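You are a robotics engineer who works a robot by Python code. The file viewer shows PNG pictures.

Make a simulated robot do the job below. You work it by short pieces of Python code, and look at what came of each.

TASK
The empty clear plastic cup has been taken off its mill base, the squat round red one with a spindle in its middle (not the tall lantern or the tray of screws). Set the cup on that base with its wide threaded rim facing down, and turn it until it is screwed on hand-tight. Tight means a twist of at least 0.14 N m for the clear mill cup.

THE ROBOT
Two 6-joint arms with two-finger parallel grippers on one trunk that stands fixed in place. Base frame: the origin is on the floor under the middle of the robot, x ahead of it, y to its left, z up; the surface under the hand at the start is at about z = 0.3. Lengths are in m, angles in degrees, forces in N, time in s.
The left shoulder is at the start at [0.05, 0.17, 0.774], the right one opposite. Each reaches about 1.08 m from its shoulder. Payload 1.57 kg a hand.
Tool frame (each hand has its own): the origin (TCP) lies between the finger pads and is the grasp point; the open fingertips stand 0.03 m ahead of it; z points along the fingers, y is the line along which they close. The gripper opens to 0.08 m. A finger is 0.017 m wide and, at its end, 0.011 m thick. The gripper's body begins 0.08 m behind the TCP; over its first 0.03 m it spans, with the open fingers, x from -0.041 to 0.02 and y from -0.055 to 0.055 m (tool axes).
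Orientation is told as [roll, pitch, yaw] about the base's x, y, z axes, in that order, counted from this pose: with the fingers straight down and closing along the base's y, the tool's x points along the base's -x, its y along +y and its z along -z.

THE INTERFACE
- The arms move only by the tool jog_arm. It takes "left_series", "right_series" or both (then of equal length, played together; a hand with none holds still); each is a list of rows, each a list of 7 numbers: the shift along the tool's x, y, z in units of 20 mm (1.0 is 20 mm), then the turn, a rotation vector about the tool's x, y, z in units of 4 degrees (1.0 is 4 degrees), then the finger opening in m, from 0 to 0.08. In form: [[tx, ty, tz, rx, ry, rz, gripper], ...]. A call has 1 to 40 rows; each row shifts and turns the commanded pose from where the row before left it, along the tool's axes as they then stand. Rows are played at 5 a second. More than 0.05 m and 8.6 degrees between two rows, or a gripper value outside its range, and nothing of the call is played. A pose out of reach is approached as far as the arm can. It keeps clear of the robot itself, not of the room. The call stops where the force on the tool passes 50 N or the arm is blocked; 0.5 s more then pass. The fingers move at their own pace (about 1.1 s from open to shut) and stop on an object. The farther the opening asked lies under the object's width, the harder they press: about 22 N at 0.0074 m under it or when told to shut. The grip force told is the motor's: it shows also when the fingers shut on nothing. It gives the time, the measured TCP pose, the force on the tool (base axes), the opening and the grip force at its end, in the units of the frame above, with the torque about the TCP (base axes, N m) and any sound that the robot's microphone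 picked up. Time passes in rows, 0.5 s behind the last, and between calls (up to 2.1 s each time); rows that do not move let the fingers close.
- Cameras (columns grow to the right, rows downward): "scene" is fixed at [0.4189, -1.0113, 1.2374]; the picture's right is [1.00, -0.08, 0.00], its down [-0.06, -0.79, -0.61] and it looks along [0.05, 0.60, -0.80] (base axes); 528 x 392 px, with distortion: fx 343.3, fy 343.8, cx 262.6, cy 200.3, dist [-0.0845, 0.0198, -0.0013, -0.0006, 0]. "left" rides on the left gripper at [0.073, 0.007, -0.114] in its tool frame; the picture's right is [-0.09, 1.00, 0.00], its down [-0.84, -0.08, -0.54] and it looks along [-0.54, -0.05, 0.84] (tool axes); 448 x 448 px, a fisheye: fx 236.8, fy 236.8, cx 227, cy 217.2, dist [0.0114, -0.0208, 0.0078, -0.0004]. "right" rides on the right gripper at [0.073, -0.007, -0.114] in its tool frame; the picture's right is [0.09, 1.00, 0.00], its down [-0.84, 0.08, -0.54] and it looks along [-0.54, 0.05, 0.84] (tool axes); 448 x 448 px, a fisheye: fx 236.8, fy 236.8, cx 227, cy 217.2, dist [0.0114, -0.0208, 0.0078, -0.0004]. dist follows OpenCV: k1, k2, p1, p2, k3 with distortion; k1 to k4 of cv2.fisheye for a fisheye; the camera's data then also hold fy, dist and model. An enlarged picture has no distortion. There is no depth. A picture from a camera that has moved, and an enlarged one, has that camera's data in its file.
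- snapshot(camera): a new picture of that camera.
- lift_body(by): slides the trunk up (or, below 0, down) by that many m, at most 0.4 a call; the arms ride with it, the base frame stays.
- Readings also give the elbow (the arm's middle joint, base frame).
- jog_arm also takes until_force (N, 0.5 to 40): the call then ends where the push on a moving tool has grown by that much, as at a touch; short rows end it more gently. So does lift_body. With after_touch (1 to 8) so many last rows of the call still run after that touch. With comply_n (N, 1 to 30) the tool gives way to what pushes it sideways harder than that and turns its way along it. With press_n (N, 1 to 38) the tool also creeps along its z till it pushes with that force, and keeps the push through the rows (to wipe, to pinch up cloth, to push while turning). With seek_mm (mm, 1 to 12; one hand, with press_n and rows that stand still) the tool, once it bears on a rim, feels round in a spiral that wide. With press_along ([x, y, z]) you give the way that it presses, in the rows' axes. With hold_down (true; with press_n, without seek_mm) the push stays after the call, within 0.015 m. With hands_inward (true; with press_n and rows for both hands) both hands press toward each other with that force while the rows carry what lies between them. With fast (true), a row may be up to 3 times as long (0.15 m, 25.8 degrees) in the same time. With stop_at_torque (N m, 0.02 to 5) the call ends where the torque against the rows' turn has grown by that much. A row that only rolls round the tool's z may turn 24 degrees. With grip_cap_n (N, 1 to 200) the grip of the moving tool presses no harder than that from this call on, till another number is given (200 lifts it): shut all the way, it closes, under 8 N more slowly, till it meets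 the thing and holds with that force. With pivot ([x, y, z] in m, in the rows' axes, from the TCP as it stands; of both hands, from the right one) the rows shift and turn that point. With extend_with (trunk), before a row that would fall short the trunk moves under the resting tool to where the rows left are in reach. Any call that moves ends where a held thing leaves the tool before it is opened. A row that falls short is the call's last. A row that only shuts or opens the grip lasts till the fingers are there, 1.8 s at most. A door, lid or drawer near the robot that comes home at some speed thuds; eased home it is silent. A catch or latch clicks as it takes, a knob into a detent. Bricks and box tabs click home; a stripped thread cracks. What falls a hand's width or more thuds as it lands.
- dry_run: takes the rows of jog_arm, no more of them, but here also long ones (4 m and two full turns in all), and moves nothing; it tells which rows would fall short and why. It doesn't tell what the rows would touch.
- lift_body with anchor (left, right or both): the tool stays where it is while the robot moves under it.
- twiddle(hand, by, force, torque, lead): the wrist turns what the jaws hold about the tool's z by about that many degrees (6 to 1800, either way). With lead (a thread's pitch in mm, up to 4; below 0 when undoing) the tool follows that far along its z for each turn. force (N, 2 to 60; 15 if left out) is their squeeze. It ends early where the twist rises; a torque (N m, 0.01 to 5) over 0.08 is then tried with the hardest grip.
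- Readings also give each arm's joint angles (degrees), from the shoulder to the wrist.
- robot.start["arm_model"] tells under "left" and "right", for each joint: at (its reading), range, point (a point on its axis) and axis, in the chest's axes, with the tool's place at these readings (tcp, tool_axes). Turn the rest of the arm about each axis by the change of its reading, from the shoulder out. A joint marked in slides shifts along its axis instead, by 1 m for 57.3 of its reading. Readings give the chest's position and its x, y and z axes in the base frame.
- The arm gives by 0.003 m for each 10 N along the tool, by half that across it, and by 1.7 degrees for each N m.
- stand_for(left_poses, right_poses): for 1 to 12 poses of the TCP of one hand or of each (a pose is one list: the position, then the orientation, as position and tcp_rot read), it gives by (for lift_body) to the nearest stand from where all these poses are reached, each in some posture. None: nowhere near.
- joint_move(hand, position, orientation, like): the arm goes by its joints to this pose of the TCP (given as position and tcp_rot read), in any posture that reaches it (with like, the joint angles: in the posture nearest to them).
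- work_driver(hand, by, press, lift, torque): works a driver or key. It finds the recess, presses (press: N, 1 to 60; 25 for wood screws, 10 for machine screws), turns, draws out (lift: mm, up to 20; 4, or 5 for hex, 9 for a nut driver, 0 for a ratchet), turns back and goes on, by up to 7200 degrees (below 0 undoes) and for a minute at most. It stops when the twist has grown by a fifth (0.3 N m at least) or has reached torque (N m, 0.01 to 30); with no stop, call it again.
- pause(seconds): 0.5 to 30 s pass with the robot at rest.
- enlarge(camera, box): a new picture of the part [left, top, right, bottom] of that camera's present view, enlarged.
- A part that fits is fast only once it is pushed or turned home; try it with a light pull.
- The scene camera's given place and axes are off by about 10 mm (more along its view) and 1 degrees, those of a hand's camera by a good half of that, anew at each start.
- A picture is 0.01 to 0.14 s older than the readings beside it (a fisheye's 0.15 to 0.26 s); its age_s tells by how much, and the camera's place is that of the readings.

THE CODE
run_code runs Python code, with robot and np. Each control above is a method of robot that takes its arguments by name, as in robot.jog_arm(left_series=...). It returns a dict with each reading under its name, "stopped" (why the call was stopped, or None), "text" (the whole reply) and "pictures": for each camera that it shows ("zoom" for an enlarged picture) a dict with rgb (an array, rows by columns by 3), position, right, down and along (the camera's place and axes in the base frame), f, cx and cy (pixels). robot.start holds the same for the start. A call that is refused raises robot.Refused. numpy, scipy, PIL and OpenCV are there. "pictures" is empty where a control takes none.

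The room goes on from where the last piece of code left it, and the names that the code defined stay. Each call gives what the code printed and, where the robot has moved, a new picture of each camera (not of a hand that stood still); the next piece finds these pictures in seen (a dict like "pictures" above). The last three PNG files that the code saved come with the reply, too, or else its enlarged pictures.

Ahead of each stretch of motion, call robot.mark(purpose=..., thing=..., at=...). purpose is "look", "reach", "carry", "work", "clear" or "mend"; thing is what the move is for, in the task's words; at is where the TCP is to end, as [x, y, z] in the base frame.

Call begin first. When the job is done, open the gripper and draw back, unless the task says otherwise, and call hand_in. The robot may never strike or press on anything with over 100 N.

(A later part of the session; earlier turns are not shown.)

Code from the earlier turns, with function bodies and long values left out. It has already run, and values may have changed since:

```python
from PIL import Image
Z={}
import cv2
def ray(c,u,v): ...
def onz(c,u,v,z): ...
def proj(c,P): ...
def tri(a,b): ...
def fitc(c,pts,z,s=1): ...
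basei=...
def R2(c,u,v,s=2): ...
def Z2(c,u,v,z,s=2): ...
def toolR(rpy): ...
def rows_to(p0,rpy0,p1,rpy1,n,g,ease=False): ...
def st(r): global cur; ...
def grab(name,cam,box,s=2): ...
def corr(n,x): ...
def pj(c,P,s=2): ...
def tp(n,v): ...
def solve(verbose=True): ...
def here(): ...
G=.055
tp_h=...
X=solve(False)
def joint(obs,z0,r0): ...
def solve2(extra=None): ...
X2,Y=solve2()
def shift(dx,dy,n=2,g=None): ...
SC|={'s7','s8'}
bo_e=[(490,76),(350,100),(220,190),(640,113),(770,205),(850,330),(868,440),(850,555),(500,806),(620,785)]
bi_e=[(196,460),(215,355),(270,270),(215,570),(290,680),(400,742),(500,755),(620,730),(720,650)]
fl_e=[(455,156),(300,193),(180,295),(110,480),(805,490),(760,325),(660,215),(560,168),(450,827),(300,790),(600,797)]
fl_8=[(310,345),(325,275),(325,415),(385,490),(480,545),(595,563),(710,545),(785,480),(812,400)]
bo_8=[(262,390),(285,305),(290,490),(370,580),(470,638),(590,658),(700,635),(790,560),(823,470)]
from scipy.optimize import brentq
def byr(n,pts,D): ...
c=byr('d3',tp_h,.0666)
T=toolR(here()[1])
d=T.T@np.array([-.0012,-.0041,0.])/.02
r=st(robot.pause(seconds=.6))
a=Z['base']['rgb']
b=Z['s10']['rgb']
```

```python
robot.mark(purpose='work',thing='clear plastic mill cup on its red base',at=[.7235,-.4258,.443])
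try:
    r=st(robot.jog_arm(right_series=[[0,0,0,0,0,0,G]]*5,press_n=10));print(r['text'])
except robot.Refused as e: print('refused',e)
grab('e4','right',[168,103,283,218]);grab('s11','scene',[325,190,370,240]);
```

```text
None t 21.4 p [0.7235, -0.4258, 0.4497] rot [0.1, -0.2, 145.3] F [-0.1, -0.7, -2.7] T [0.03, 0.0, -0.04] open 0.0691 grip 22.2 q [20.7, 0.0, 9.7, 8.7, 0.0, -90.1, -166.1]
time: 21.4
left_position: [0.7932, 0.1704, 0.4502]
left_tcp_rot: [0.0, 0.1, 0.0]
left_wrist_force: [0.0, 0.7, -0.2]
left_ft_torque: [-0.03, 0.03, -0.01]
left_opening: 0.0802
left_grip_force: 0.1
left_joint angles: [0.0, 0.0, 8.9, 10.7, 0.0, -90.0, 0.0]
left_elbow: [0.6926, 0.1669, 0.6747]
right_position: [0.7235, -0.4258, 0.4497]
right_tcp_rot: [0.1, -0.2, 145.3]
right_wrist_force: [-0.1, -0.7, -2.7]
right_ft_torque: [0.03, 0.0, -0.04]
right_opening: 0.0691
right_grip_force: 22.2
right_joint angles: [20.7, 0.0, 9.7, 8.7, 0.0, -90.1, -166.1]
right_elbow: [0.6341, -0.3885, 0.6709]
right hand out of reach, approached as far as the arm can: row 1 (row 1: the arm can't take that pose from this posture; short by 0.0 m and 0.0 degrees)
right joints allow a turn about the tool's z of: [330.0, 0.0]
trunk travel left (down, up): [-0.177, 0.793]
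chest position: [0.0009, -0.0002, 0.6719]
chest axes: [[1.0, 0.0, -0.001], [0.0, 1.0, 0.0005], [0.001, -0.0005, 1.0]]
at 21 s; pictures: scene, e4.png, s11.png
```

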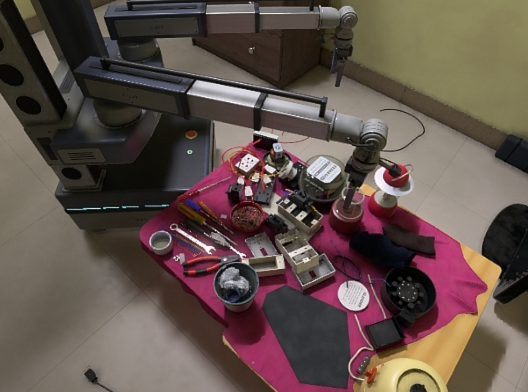

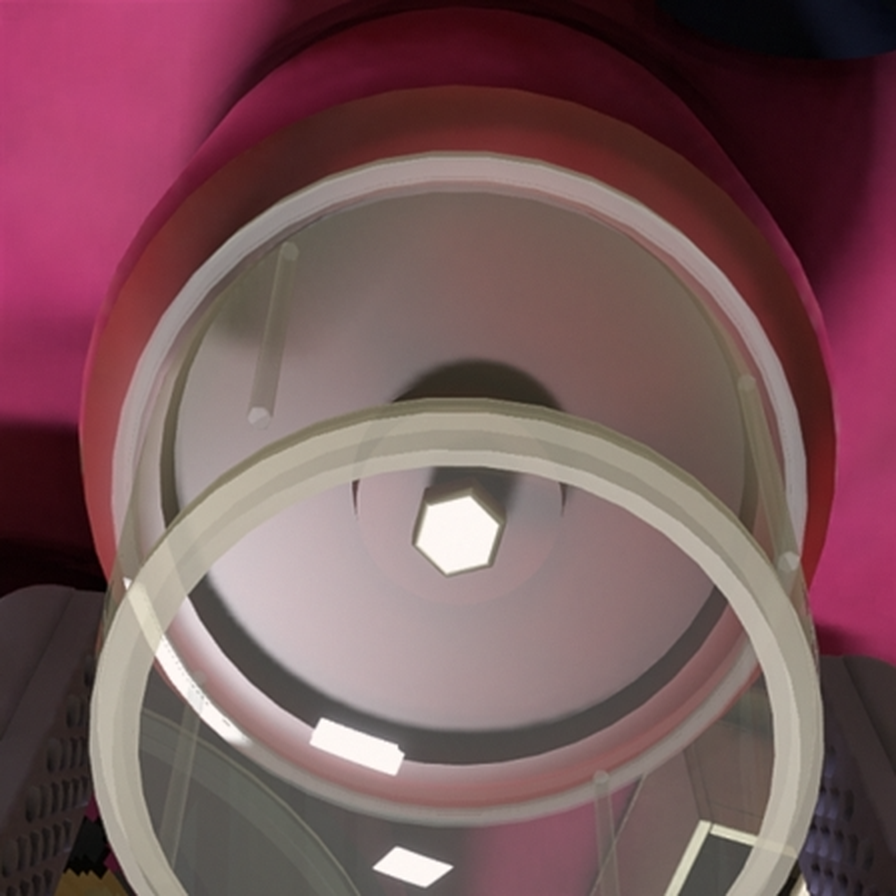

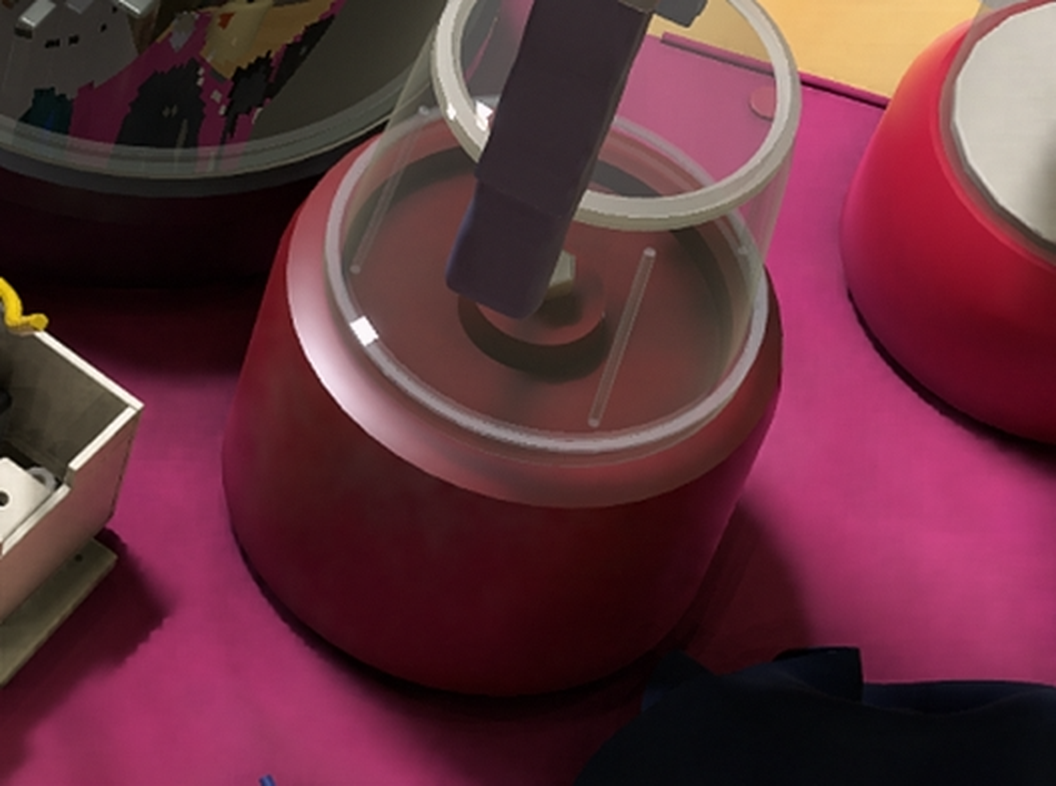

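```python
r=st(robot.lift_body(by=-.005,until_force=15));print(r['text'])
grab('e5','right',[168,103,283,218]);grab('s12','scene',[325,190,370,240]);
print(robot.dry_run(right_series=[[0,0,0,0,0,2,G]]*40)['text'])
```

```text
the force on the tool changed by as much as was asked; the commanded pose is now the measured one t 22.4 p [0.7235, -0.4268, 0.4492] rot [-0.2, -0.2, 145.5] F [0.3, -1.0, 8.7] T [-0.06, -0.06, -0.02] open 0.0691 grip 22.1 q [20.9, 0.0, 9.7, 8.7, 0.3, -90.1, -166.3]
time: 22.4
left_position: [0.7933, 0.1698, 0.4494]
left_tcp_rot: [-0.1, 0.0, 0.0]
left_wrist_force: [-0.3, -0.1, -0.1]
left_ft_torque: [-0.05, 0.03, 0.01]
left_opening: 0.0802
left_grip_force: 0.2
left_joint angles: [0.0, 0.0, 8.9, 10.7, 0.0, -90.0, 0.0]
left_elbow: [0.6948, 0.1717, 0.6701]
right_position: [0.7235, -0.4268, 0.4492]
right_tcp_rot: [-0.2, -0.2, 145.5]
right_wrist_force: [0.3, -1.0, 8.7]
right_ft_torque: [-0.06, -0.06, -0.02]
right_opening: 0.0691
right_grip_force: 22.1
right_joint angles: [20.9, 0.0, 9.7, 8.7, 0.3, -90.1, -166.3]
right_elbow: [0.6318, -0.3914, 0.6692]
trunk travel left (down, up): [-0.174, 0.796]
chest position: [-0.0004, -0.0003, 0.6692]
chest axes: [[1.0, 0.0, -0.0002], [0.0, 1.0, 0.0], [0.0002, 0.0, 1.0]]
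stopped: the force on the tool changed by as much as was asked; the commanded pose is now the measured one
every row is in reach
at 22 s; pictures: scene, e5.png, s12.png
```

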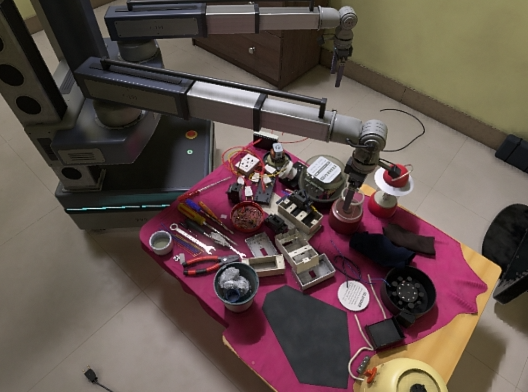

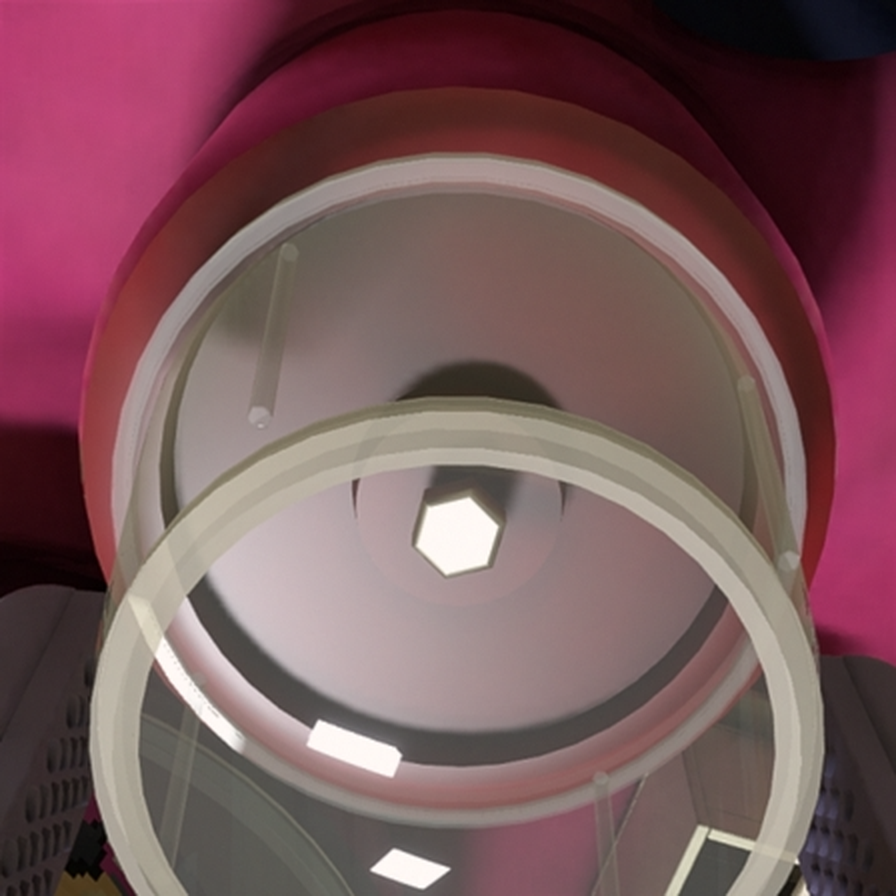

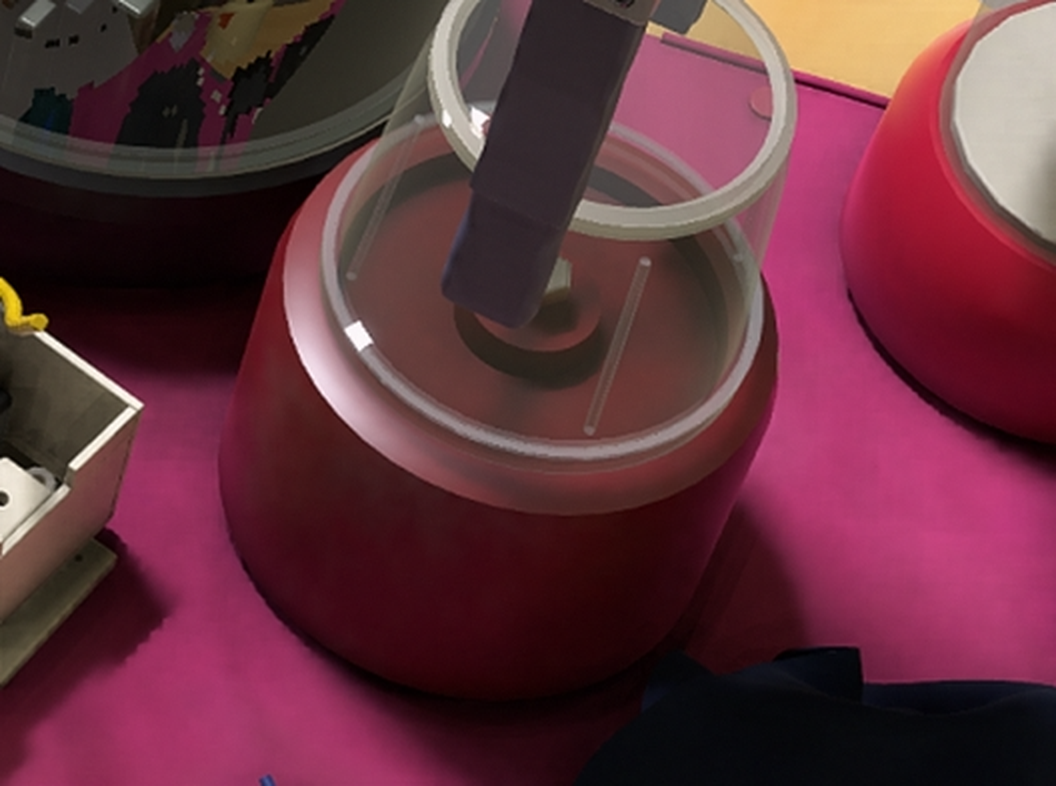

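```python
r=st(robot.jog_arm(right_series=[[0,0,0,0,0,1.5,G]]*15,stop_at_torque=.2));print(r['text'])
grab('e6','right',[168,103,283,218]);grab('s13','scene',[325,190,370,240]);
```

```text
None t 25.8 p [0.7236, -0.4253, 0.4483] rot [0.1, -0.2, 55.3] F [0.0, 1.7, -1.0] T [0.02, -0.08, 0.01] open 0.0691 grip 21.7 q [20.8, 0.0, 9.6, 8.7, 0.2, -90.0, -76.1]
time: 25.8
left_position: [0.7936, 0.1695, 0.449]
left_tcp_rot: [0.0, 0.1, 0.0]
left_wrist_force: [-0.5, 0.0, -0.4]
left_ft_torque: [-0.02, 0.0, 0.01]
left_opening: 0.0802
left_grip_force: 0.0
left_joint angles: [0.0, 0.0, 8.9, 10.7, 0.0, -90.0, 0.0]
left_elbow: [0.6948, 0.1717, 0.6701]
right_position: [0.7236, -0.4253, 0.4483]
right_tcp_rot: [0.1, -0.2, 55.3]
right_wrist_force: [0.0, 1.7, -1.0]
right_ft_torque: [0.02, -0.08, 0.01]
right_opening: 0.0691
right_grip_force: 21.7
right_joint angles: [20.8, 0.0, 9.6, 8.7, 0.2, -90.0, -76.1]
right_elbow: [0.6285, -0.3904, 0.6725]
right joints allow a turn about the tool's z of: [240.0, -90.0]
trunk travel left (down, up): [-0.174, 0.796]
chest position: [-0.0, -0.0005, 0.6692]
chest axes: [[1.0, 0.0, -0.0009], [0.0, 1.0, 0.0004], [0.0009, -0.0004, 1.0]]
at 26 s; pictures: scene, right, e6.png, s13.png
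```

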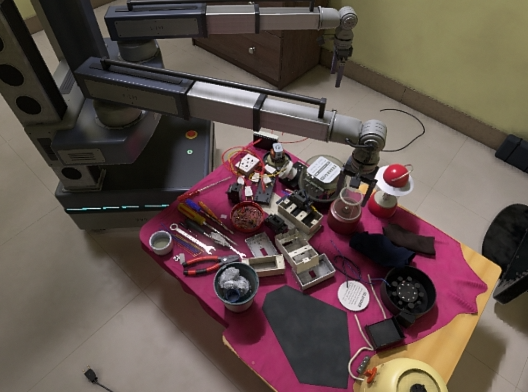

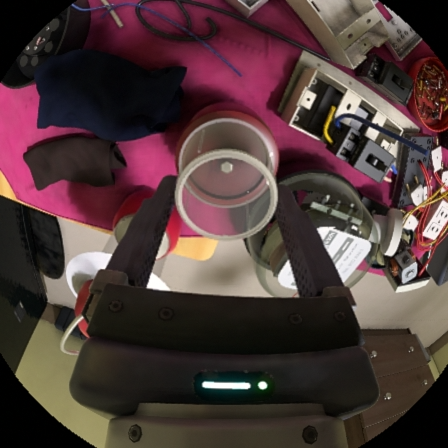

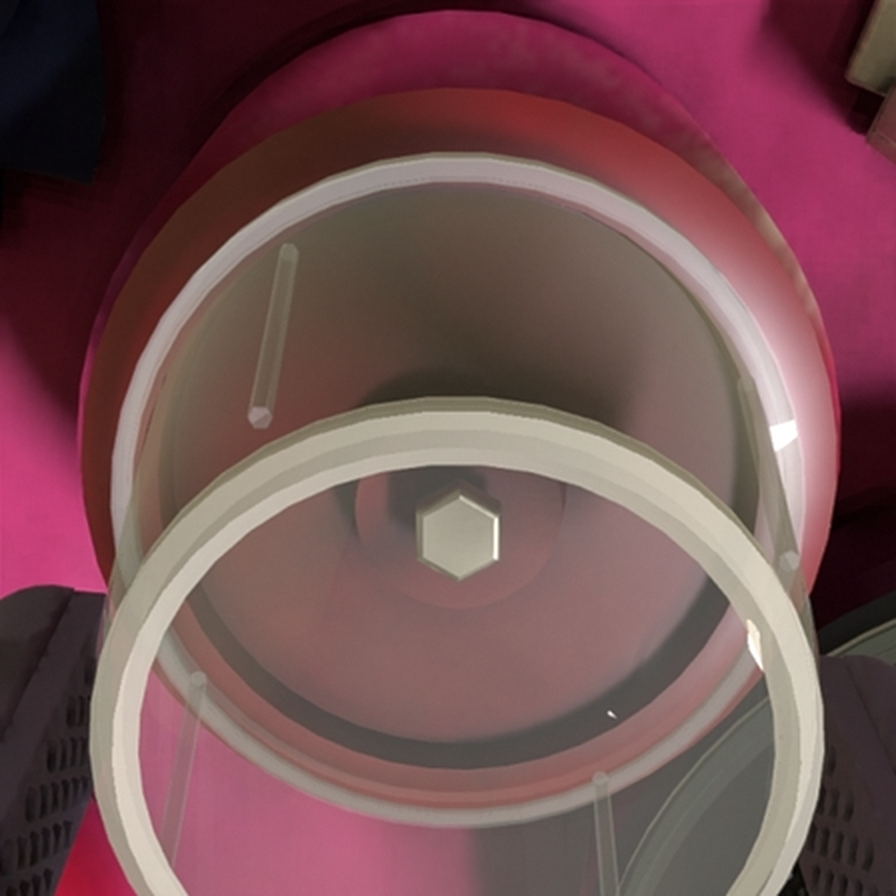

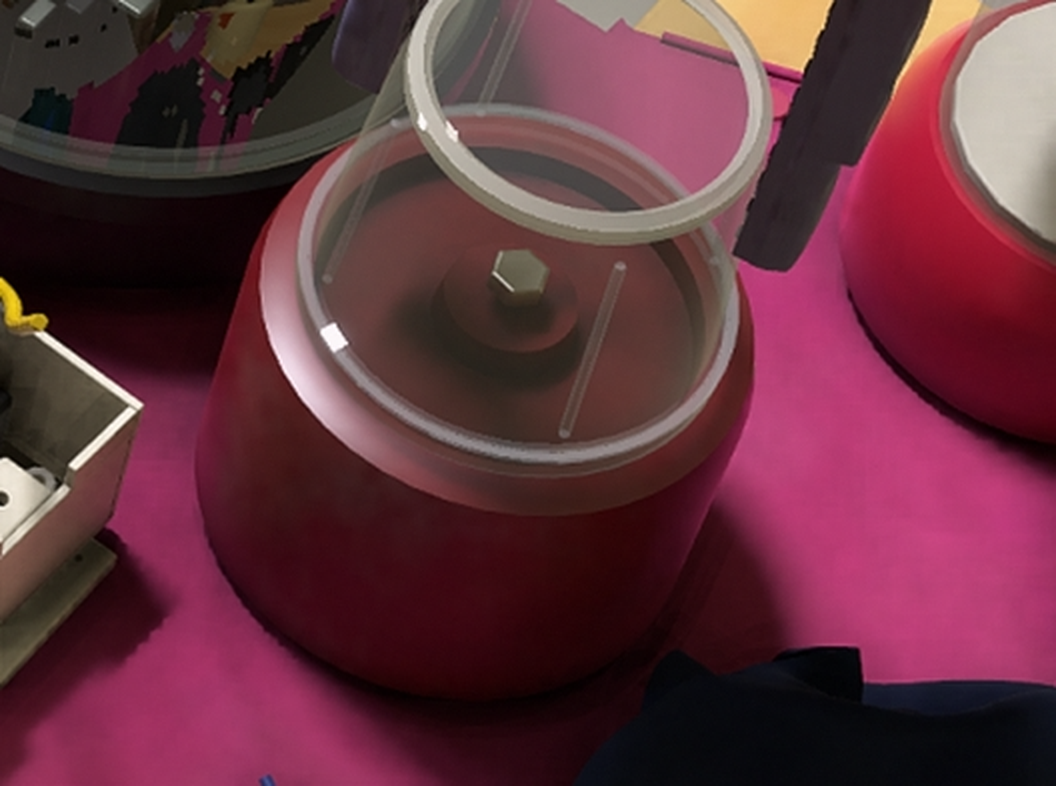

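```python
r=st(robot.lift_body(by=-.002));print(r['chest position'])
PV=[.0031,.0004,0]
print(robot.dry_run(right_series=[[0,0,0,0,0,1.5,G]]*20)['text'])
if 4<r['right_wrist_force'][2]<30:
    r=st(robot.jog_arm(right_series=[[0,0,0,0,0,1.5,G]]*20,stop_at_torque=.2,pivot=PV));print(r['text'])
grab('e7','right',[168,103,283,218]);grab('s14','scene',[325,190,370,240]);
```

```text
None t 26.6 p [0.7231, -0.4249, 0.4479] rot [-0.1, -0.2, 55.3] F [-0.6, 1.3, 23.6] T [-0.09, -0.19, 0.03] open 0.0691 grip 22.0 q [20.8, 0.0, 9.6, 8.7, 0.1, -89.9, -76.1]
[-0.0002, -0.0004, 0.6669]
every row is in reach
None t 31.8 p [0.7225, -0.4302, 0.4466] rot [-0.1, 0.3, -64.4] F [-0.6, 0.2, 9.4] T [0.04, -0.04, 0.12] open 0.0691 grip 21.1 q [21.2, 0.0, 9.6, 8.8, 0.1, -90.3, 43.2]
time: 31.8
left_position: [0.7931, 0.1711, 0.4478]
left_tcp_rot: [-0.1, 0.0, 0.0]
left_wrist_force: [0.4, -0.7, 0.8]
left_ft_torque: [0.01, 0.01, 0.02]
left_opening: 0.0802
left_grip_force: 0.0
left_joint angles: [0.0, 0.0, 8.9, 10.7, 0.0, -90.0, 0.0]
left_elbow: [0.695, 0.1701, 0.6657]
right_position: [0.7225, -0.4302, 0.4466]
right_tcp_rot: [-0.1, 0.3, -64.4]
right_wrist_force: [-0.6, 0.2, 9.4]
right_ft_torque: [0.04, -0.04, 0.12]
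right_opening: 0.0691
right_grip_force: 21.1
right_joint angles: [21.2, 0.0, 9.6, 8.8, 0.1, -90.3, 43.2]
right_elbow: [0.6309, -0.395, 0.6678]
right joints allow a turn about the tool's z of: [120.0, -210.0]
trunk travel left (down, up): [-0.172, 0.798]
chest position: [0.0013, -0.0, 0.6661]
chest axes: [[1.0, 0.0, -0.0002], [0.0, 1.0, 0.0], [0.0002, 0.0, 1.0]]
at 32 s; pictures: scene, right, e7.png, s14.png
```

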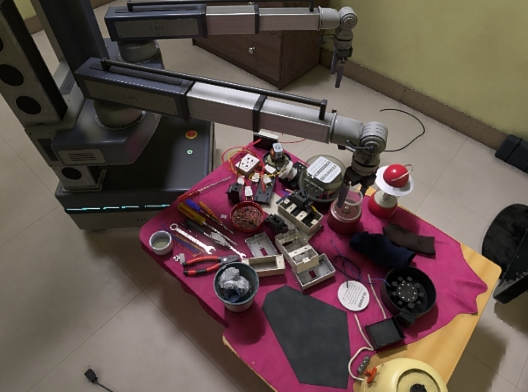

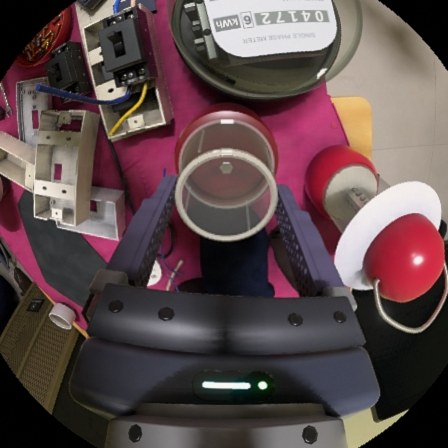

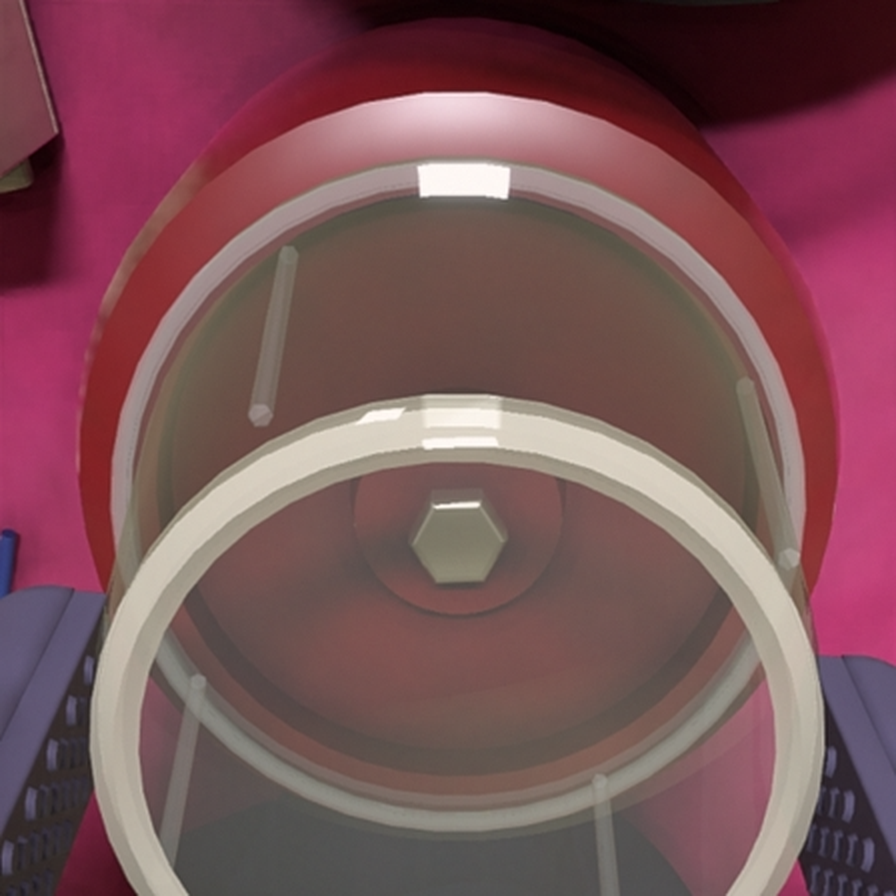

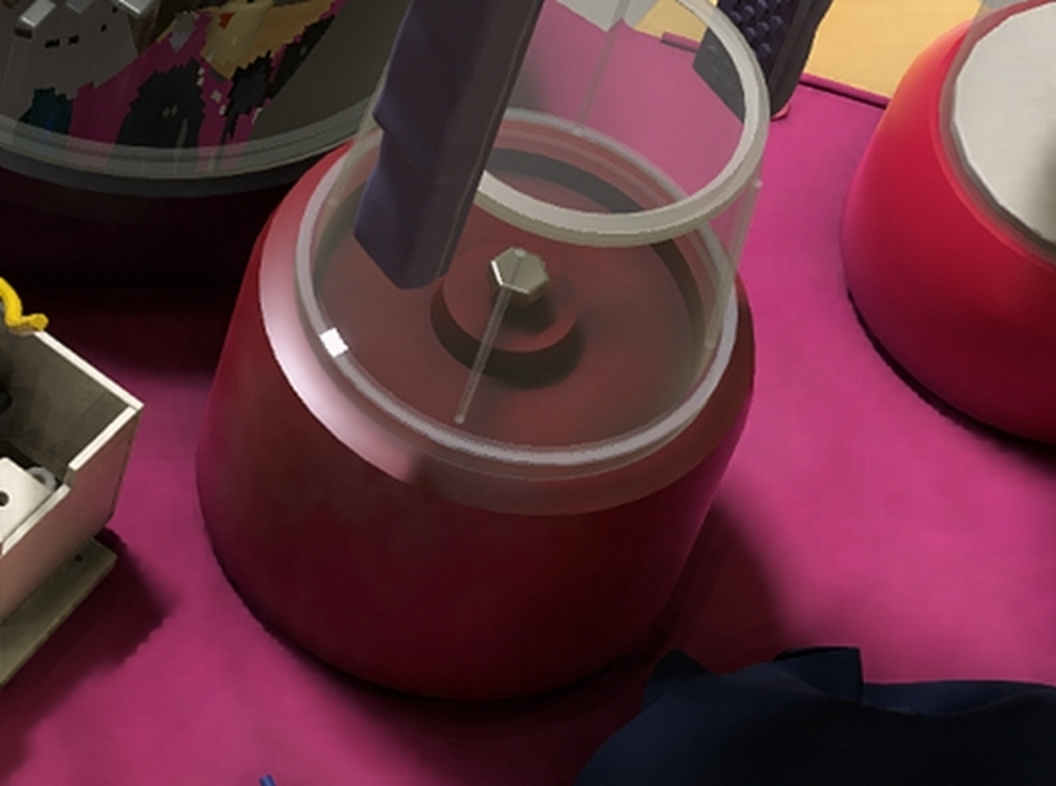

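```python
r=st(robot.lift_body(by=-.0015));print(r['chest position'])
t0=r['right_ft_torque'][2]
if 15<r['right_wrist_force'][2]<40:
    r=st(robot.jog_arm(right_series=[[0,0,0,0,0,.5,G]]*15,stop_at_torque=float(max(.06,.25-t0)),pivot=PV));print(r['text'])
grab('e8','right',[168,103,283,218]);grab('s15','scene',[325,190,370,240]);
```

```text
None t 32.4 p [0.7225, -0.4301, 0.4466] rot [0.0, 0.3, -64.5] F [2.0, -1.0, 27.5] T [0.0, -0.02, 0.1] open 0.0691 grip 21.8 q [21.2, 0.0, 9.7, 8.9, 0.1, -90.4, 43.3]
[-0.0001, 0.0009, 0.6647]
stopped in row 9 (right hand): the torque grew by the amount asked; the commanded pose is now the measured one t 35.6 p [0.7217, -0.4296, 0.4459] rot [-0.1, 0.0, -77.9] F [0.5, 0.4, 27.4] T [0.01, -0.21, -0.18] open 0.0691 grip 21.8 q [21.2, 0.0, 9.6, 8.8, 0.1, -90.1, 56.8]
time: 35.6
left_position: [0.7929, 0.1705, 0.4462]
left_tcp_rot: [-0.1, 0.0, 0.0]
left_wrist_force: [0.1, 0.2, -0.3]
left_ft_torque: [0.0, -0.02, 0.02]
left_opening: 0.0802
left_grip_force: 0.1
left_joint angles: [0.0, 0.0, 8.9, 10.7, 0.0, -90.0, 0.0]
left_elbow: [0.6931, 0.1713, 0.6655]
right_position: [0.7217, -0.4296, 0.4459]
right_tcp_rot: [-0.1, 0.0, -77.9]
right_wrist_force: [0.5, 0.4, 27.4]
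right_ft_torque: [0.01, -0.21, -0.18]
right_opening: 0.0691
right_grip_force: 21.8
right_joint angles: [21.2, 0.0, 9.6, 8.8, 0.1, -90.1, 56.8]
right_elbow: [0.629, -0.3918, 0.6678]
right joints allow a turn about the tool's z of: [110.0, -220.0]
trunk travel left (down, up): [-0.171, 0.799]
chest position: [-0.0002, 0.0009, 0.6643]
chest axes: [[1.0, -0.0001, 0.0011], [0.0001, 1.0, -0.0008], [-0.0011, 0.0008, 1.0]]
stopped in row 9 (right hand): the torque grew by the amount asked; the commanded pose is now the measured one
at 36 s; pictures: scene, right, e8.png, s15.png
```

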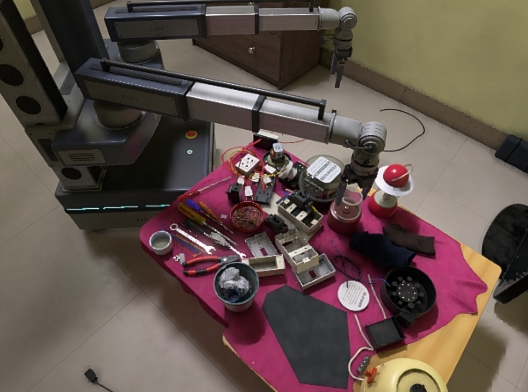

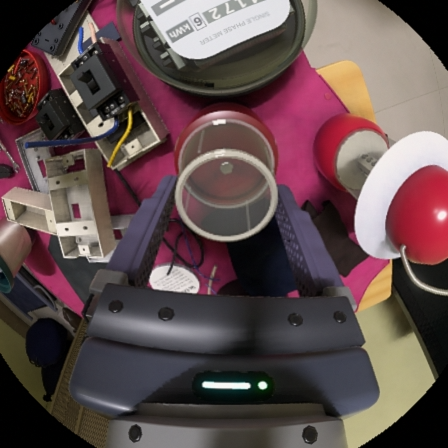

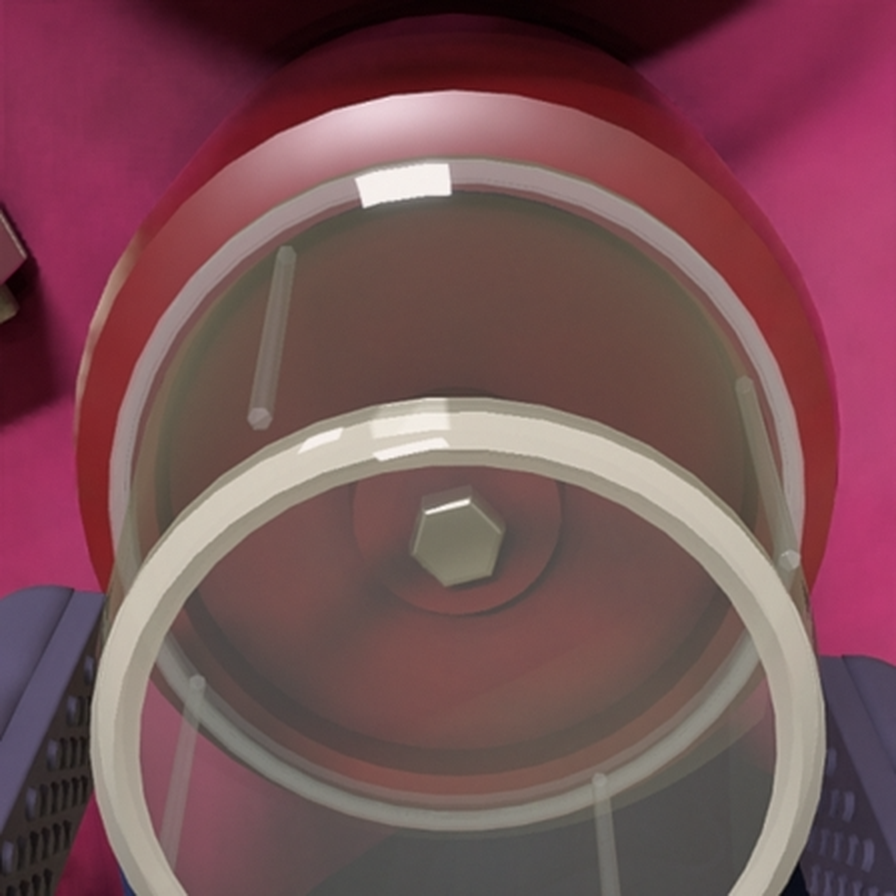

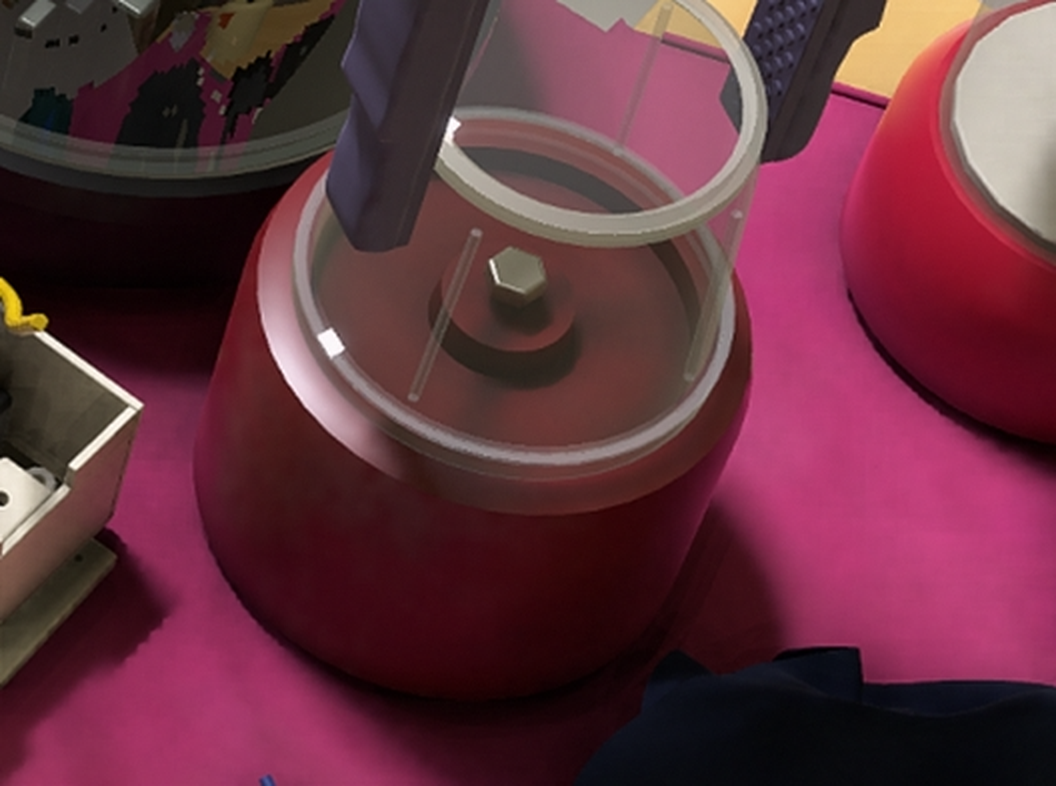

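```python
r=st(robot.jog_arm(right_series=[[0,0,0,0,0,.25,G]]*4,pivot=PV));print([l for l in r['text'].split('\n') if 'sound' in l or 'hear' in l])
ts=[r['right_ft_torque'][2]]
for i in range(2):
    r=st(robot.pause(seconds=.5));ts.append(r['right_ft_torque'][2])
print(ts,r['text'])
grab('e9','right',[168,103,283,218]);grab('s16','scene',[325,190,370,240]);
```

```text
None t 36.7 p [0.7221, -0.4297, 0.4458] rot [-0.1, 0.2, -81.1] F [2.6, 0.7, 26.1] T [0.12, -0.04, 0.36] open 0.0691 grip 22.1 q [21.2, 0.0, 9.6, 8.8, 0.1, -90.1, 59.8]
[]
None t 37.2 p [0.7221, -0.4297, 0.4458] rot [-0.1, 0.2, -81.2] F [0.8, 2.3, 26.5] T [0.03, 0.02, 0.25] open 0.0691 grip 22.2 q [21.2, 0.0, 9.6, 8.8, 0.1, -90.1, 59.8]
None t 37.7 p [0.7221, -0.4298, 0.4458] rot [-0.1, 0.2, -81.2] F [0.9, 1.2, 24.7] T [-0.04, -0.01, 0.29] open 0.0691 grip 21.7 q [21.2, 0.0, 9.6, 8.8, 0.1, -90.1, 59.9]
[0.36, 0.25, 0.29] time: 37.7
left_position: [0.793, 0.1705, 0.4461]
left_tcp_rot: [-0.1, 0.0, 0.0]
left_wrist_force: [0.0, 0.0, -0.2]
left_mean force: [-0.08, -0.31, 0.07]
left_ft_torque: [-0.02, -0.01, -0.02]
left_opening: 0.0802
left_grip_force: 0.0
left_joint angles: [0.0, 0.0, 8.9, 10.7, 0.0, -90.0, 0.0]
left_elbow: [0.6931, 0.1713, 0.6655]
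right_position: [0.7221, -0.4298, 0.4458]
right_tcp_rot: [-0.1, 0.2, -81.2]
right_wrist_force: [0.9, 1.2, 24.7]
right_mean force: [0.82, 1.21, 25.95]
right_ft_torque: [-0.04, -0.01, 0.29]
right_opening: 0.0691
right_grip_force: 21.7
right_joint angles: [21.2, 0.0, 9.6, 8.8, 0.1, -90.1, 59.9]
right_elbow: [0.629, -0.3918, 0.6678]
trunk travel left (down, up): [-0.171, 0.799]
chest position: [-0.0, 0.0009, 0.6643]
chest axes: [[1.0, 0.0, 0.001], [0.0, 1.0, -0.0008], [-0.001, 0.0008, 1.0]]
at 38 s; pictures: scene, right, e9.png, s16.png
```

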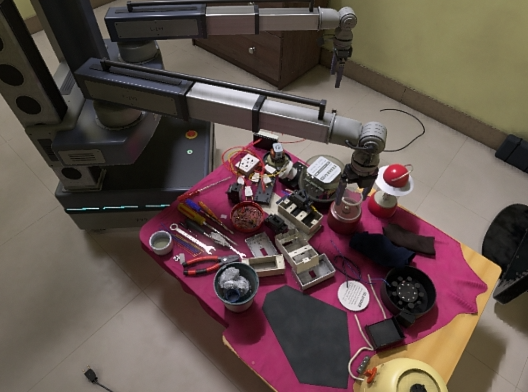

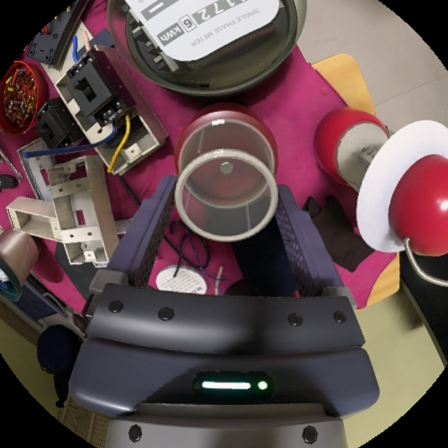

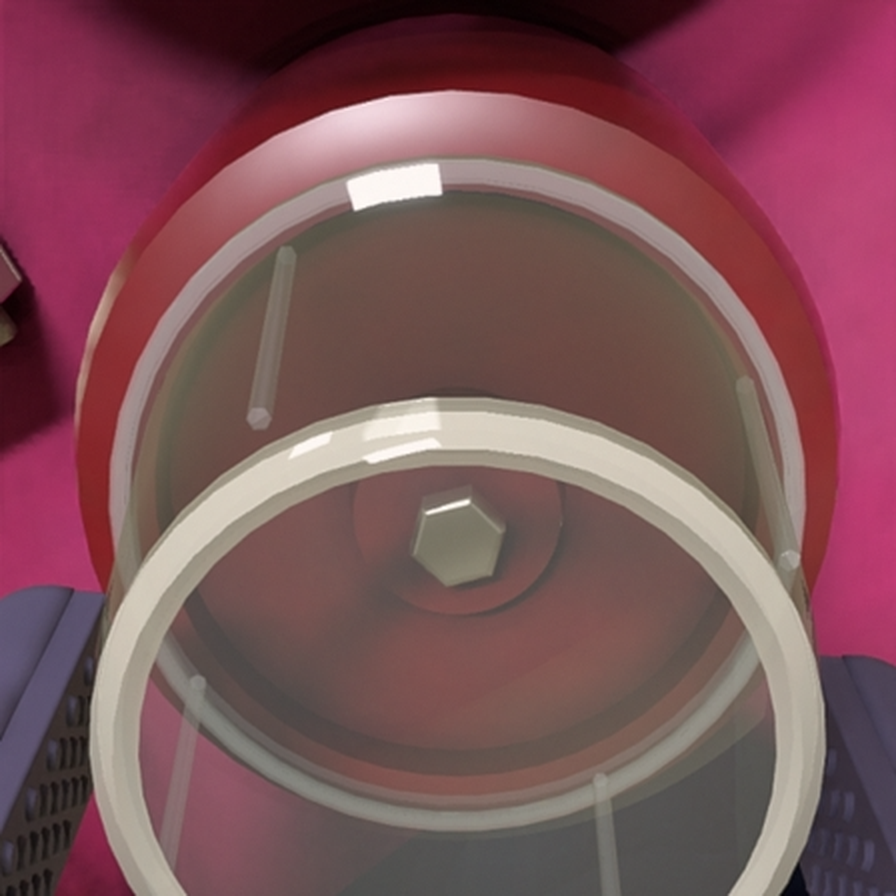

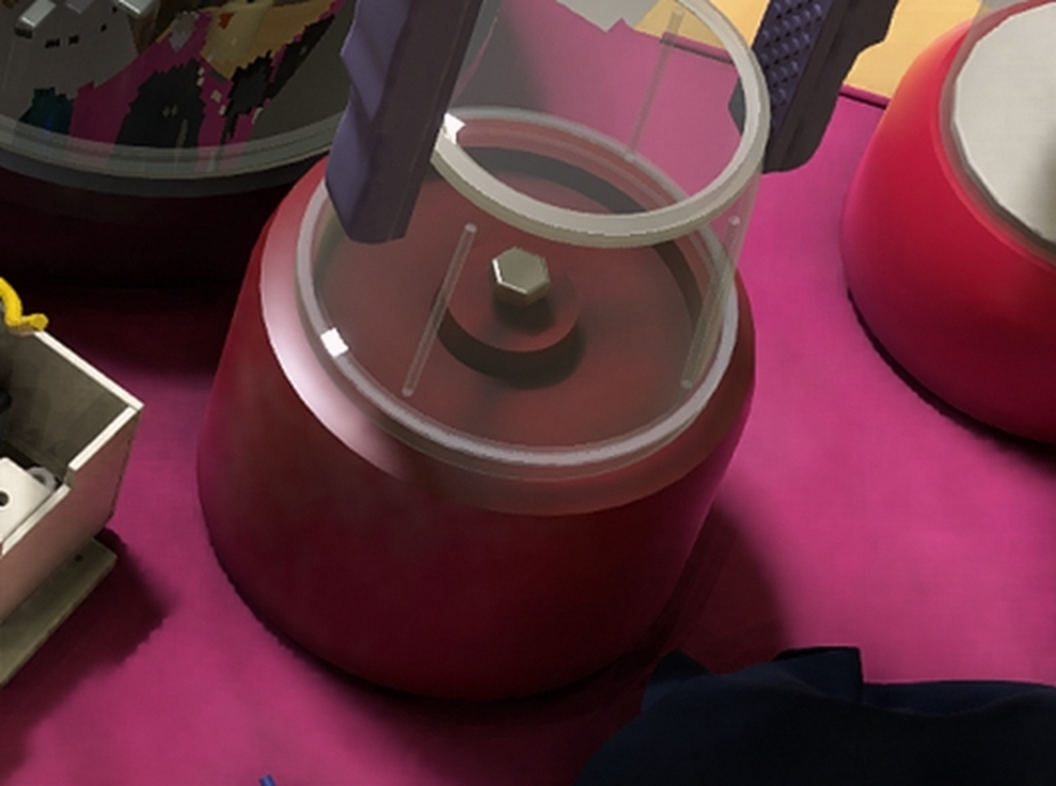

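```python
grab('s17','scene',[338,205,362,223]);grab('e10','right',[205,145,250,190])
# relative turn of spindle between stored hand pictures, rectified to the horizontal plane
def rect(n,zrel=.0705,half=.012,N=240,ctr=(458,537)):
    c=corr(n,X);T=toolR(Z[n]['rpy']);z=Z[n]['tcp'][2]-zrel
    C=Z2(c,*ctr,z);g=np.linspace(-half,half,N);U,Vv=np.meshgrid(g,g)
    P=C+U.reshape(-1,1)*T[:,1]-Vv.reshape(-1,1)*T[:,0];uv=pj(c,P,1).reshape(N,N,2).astype('float32')
    return cv2.remap(Z[n]['rgb'],uv[...,0],uv[...,1],cv2.INTER_CUBIC)
ims=[rect(n) for n in ('e5','e6','e7','e8','e9')]
for n,im in zip(('e5','e6','e7','e8','e9'),ims):
    g=cv2.GaussianBlur(im[...,1].astype('float32'),(0,0),2);gx=cv2.Sobel(g,cv2.CV_32F,1,0);gy=cv2.Sobel(g,cv2.CV_32F,0,1)
    yy,xx=np.mgrid[:240,:240];rr=np.hypot(xx-120,yy-120);m=(rr>30)&(rr<65)
    a=np.arctan2(gy,gx)[m];w=np.minimum(np.hypot(gx,gy)[m],40)**2
    print(n,Z[n]['rpy'][2],np.degrees(np.angle((w*np.exp(6j*a)).sum()))/6%60)
Image.fromarray(np.hstack(ims)).save('hex.png')
fl9=[(455,162),(300,198),(180,298),(110,480),(804,490),(760,330),(660,220),(560,173),(450,831),(300,795),(600,800)]
bo9=[(455,92),(300,130),(170,235),(78,450),(838,450),(800,300),(700,172),(580,110)]
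print(byr('e9',fl9,.0846),byr('e9',bo9,.096))
```

```text
e5 145.5 10.018327
e6 55.3 55.623158
e7 -64.4 22.009123
e8 -77.9 9.734948
e9 -81.2 8.658082
(0.3753, (array([ 0.722 , -0.4305]), np.float64(0.0846), np.float64(0.00014))) (0.3657, (array([ 0.7225, -0.4306]), np.float64(0.096), np.float64(0.00031)))
at 38 s; pictures: s17.png, e10.png, hex.png
```

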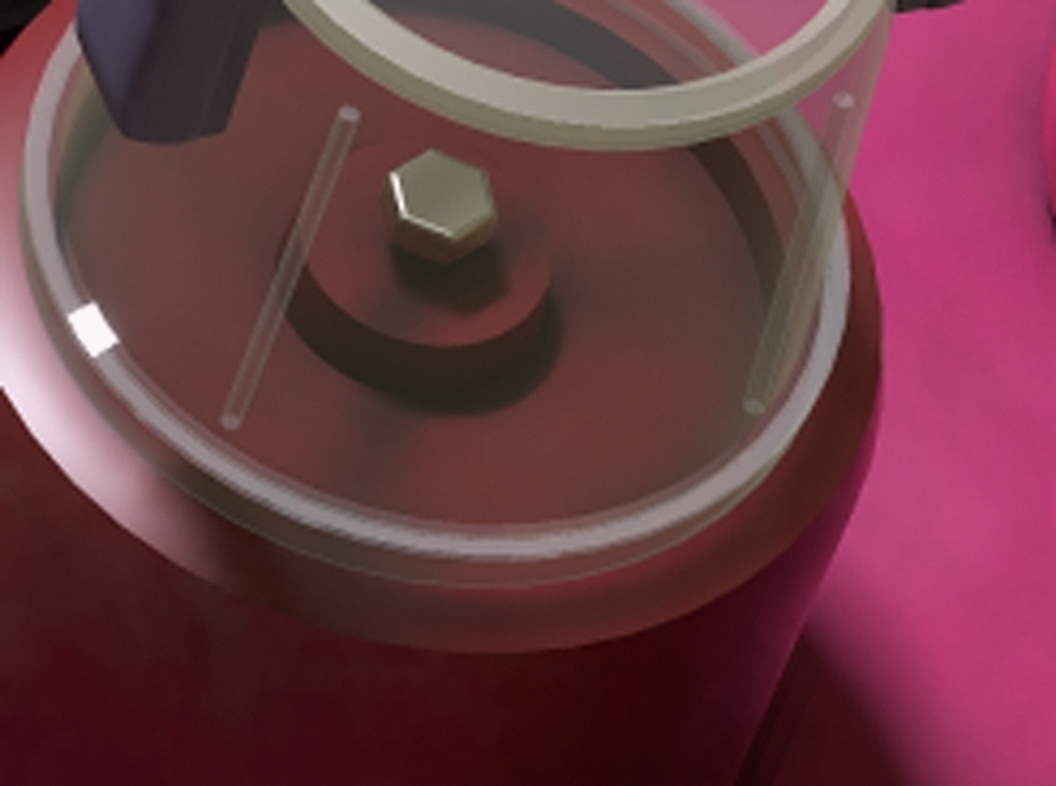

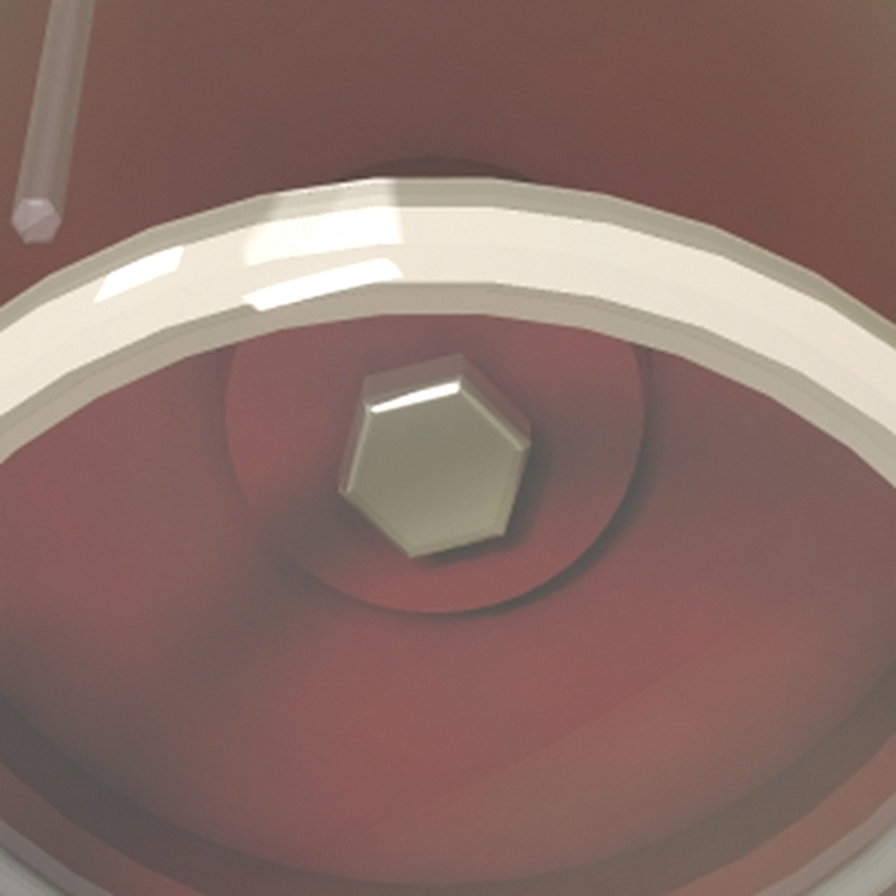

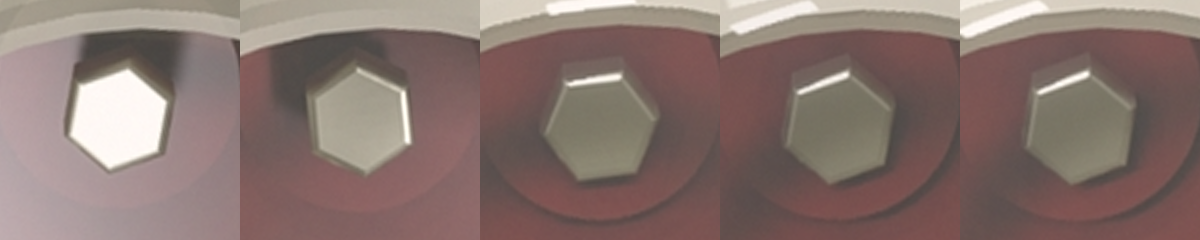

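```python
robot.mark(purpose='work',thing='clear mill cup: light pull check',at=[.722,-.43,.450])
r=st(robot.lift_body(by=.006))
if r['right_opening']>.066 and r['right_wrist_force'][2]<-2:
    robot.mark(purpose='mend',thing='red mill base, back to its first heading and place',at=[.727,-.428,.446])
    p,o=here();n=6;rows=[]
    for i in range(n):
        d=toolR([o[0],o[1],o[2]+45*i/n]).T@np.array([.0045,0,0])/n/.02
        rows.append([float(d[0]),float(d[1]),0,0,0,-45/n/4,G])
    r=st(robot.jog_arm(right_series=rows+[[0,0,0,0,0,0,G]]*2,pivot=PV));print(r.get('right_mean force'))
grab('e11','right',[168,103,283,218]);grab('s18','scene',[325,190,370,240]);
def hexang(n):
    im=rect(n);g=cv2.GaussianBlur(im[...,1].astype('float32'),(0,0),2);gx=cv2.Sobel(g,cv2.CV_32F,1,0);gy=cv2.Sobel(g,cv2.CV_32F,0,1)
    a=np.arctan2(gy,gx)[m];w=np.minimum(np.hypot(gx,gy)[m],40)**2
    return np.degrees(np.angle((w*np.exp(6j*a)).sum()))/6%60
print(hexang('e11'))
```

```text
None t 38.5 p [0.7226, -0.43, 0.4501] rot [-0.1, 0.1, -81.6] F [0.3, 0.8, -2.1] T [-0.01, 0.0, -0.02] open 0.0691 grip 22.3 q [21.2, 0.0, 9.6, 8.8, 0.1, -90.1, 60.4]
None t 40.6 p [0.7285, -0.4296, 0.4514] rot [-0.1, 0.2, -36.4] F [0.1, -0.3, -1.9] T [0.01, 0.04, 0.0] open 0.0691 grip 22.2 q [20.9, 0.0, 9.8, 9.0, 0.0, -90.2, 15.4]
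[0.15, 0.27, -2.11]
9.633986
at 41 s; pictures: scene, right, left, e11.png, s18.png
```

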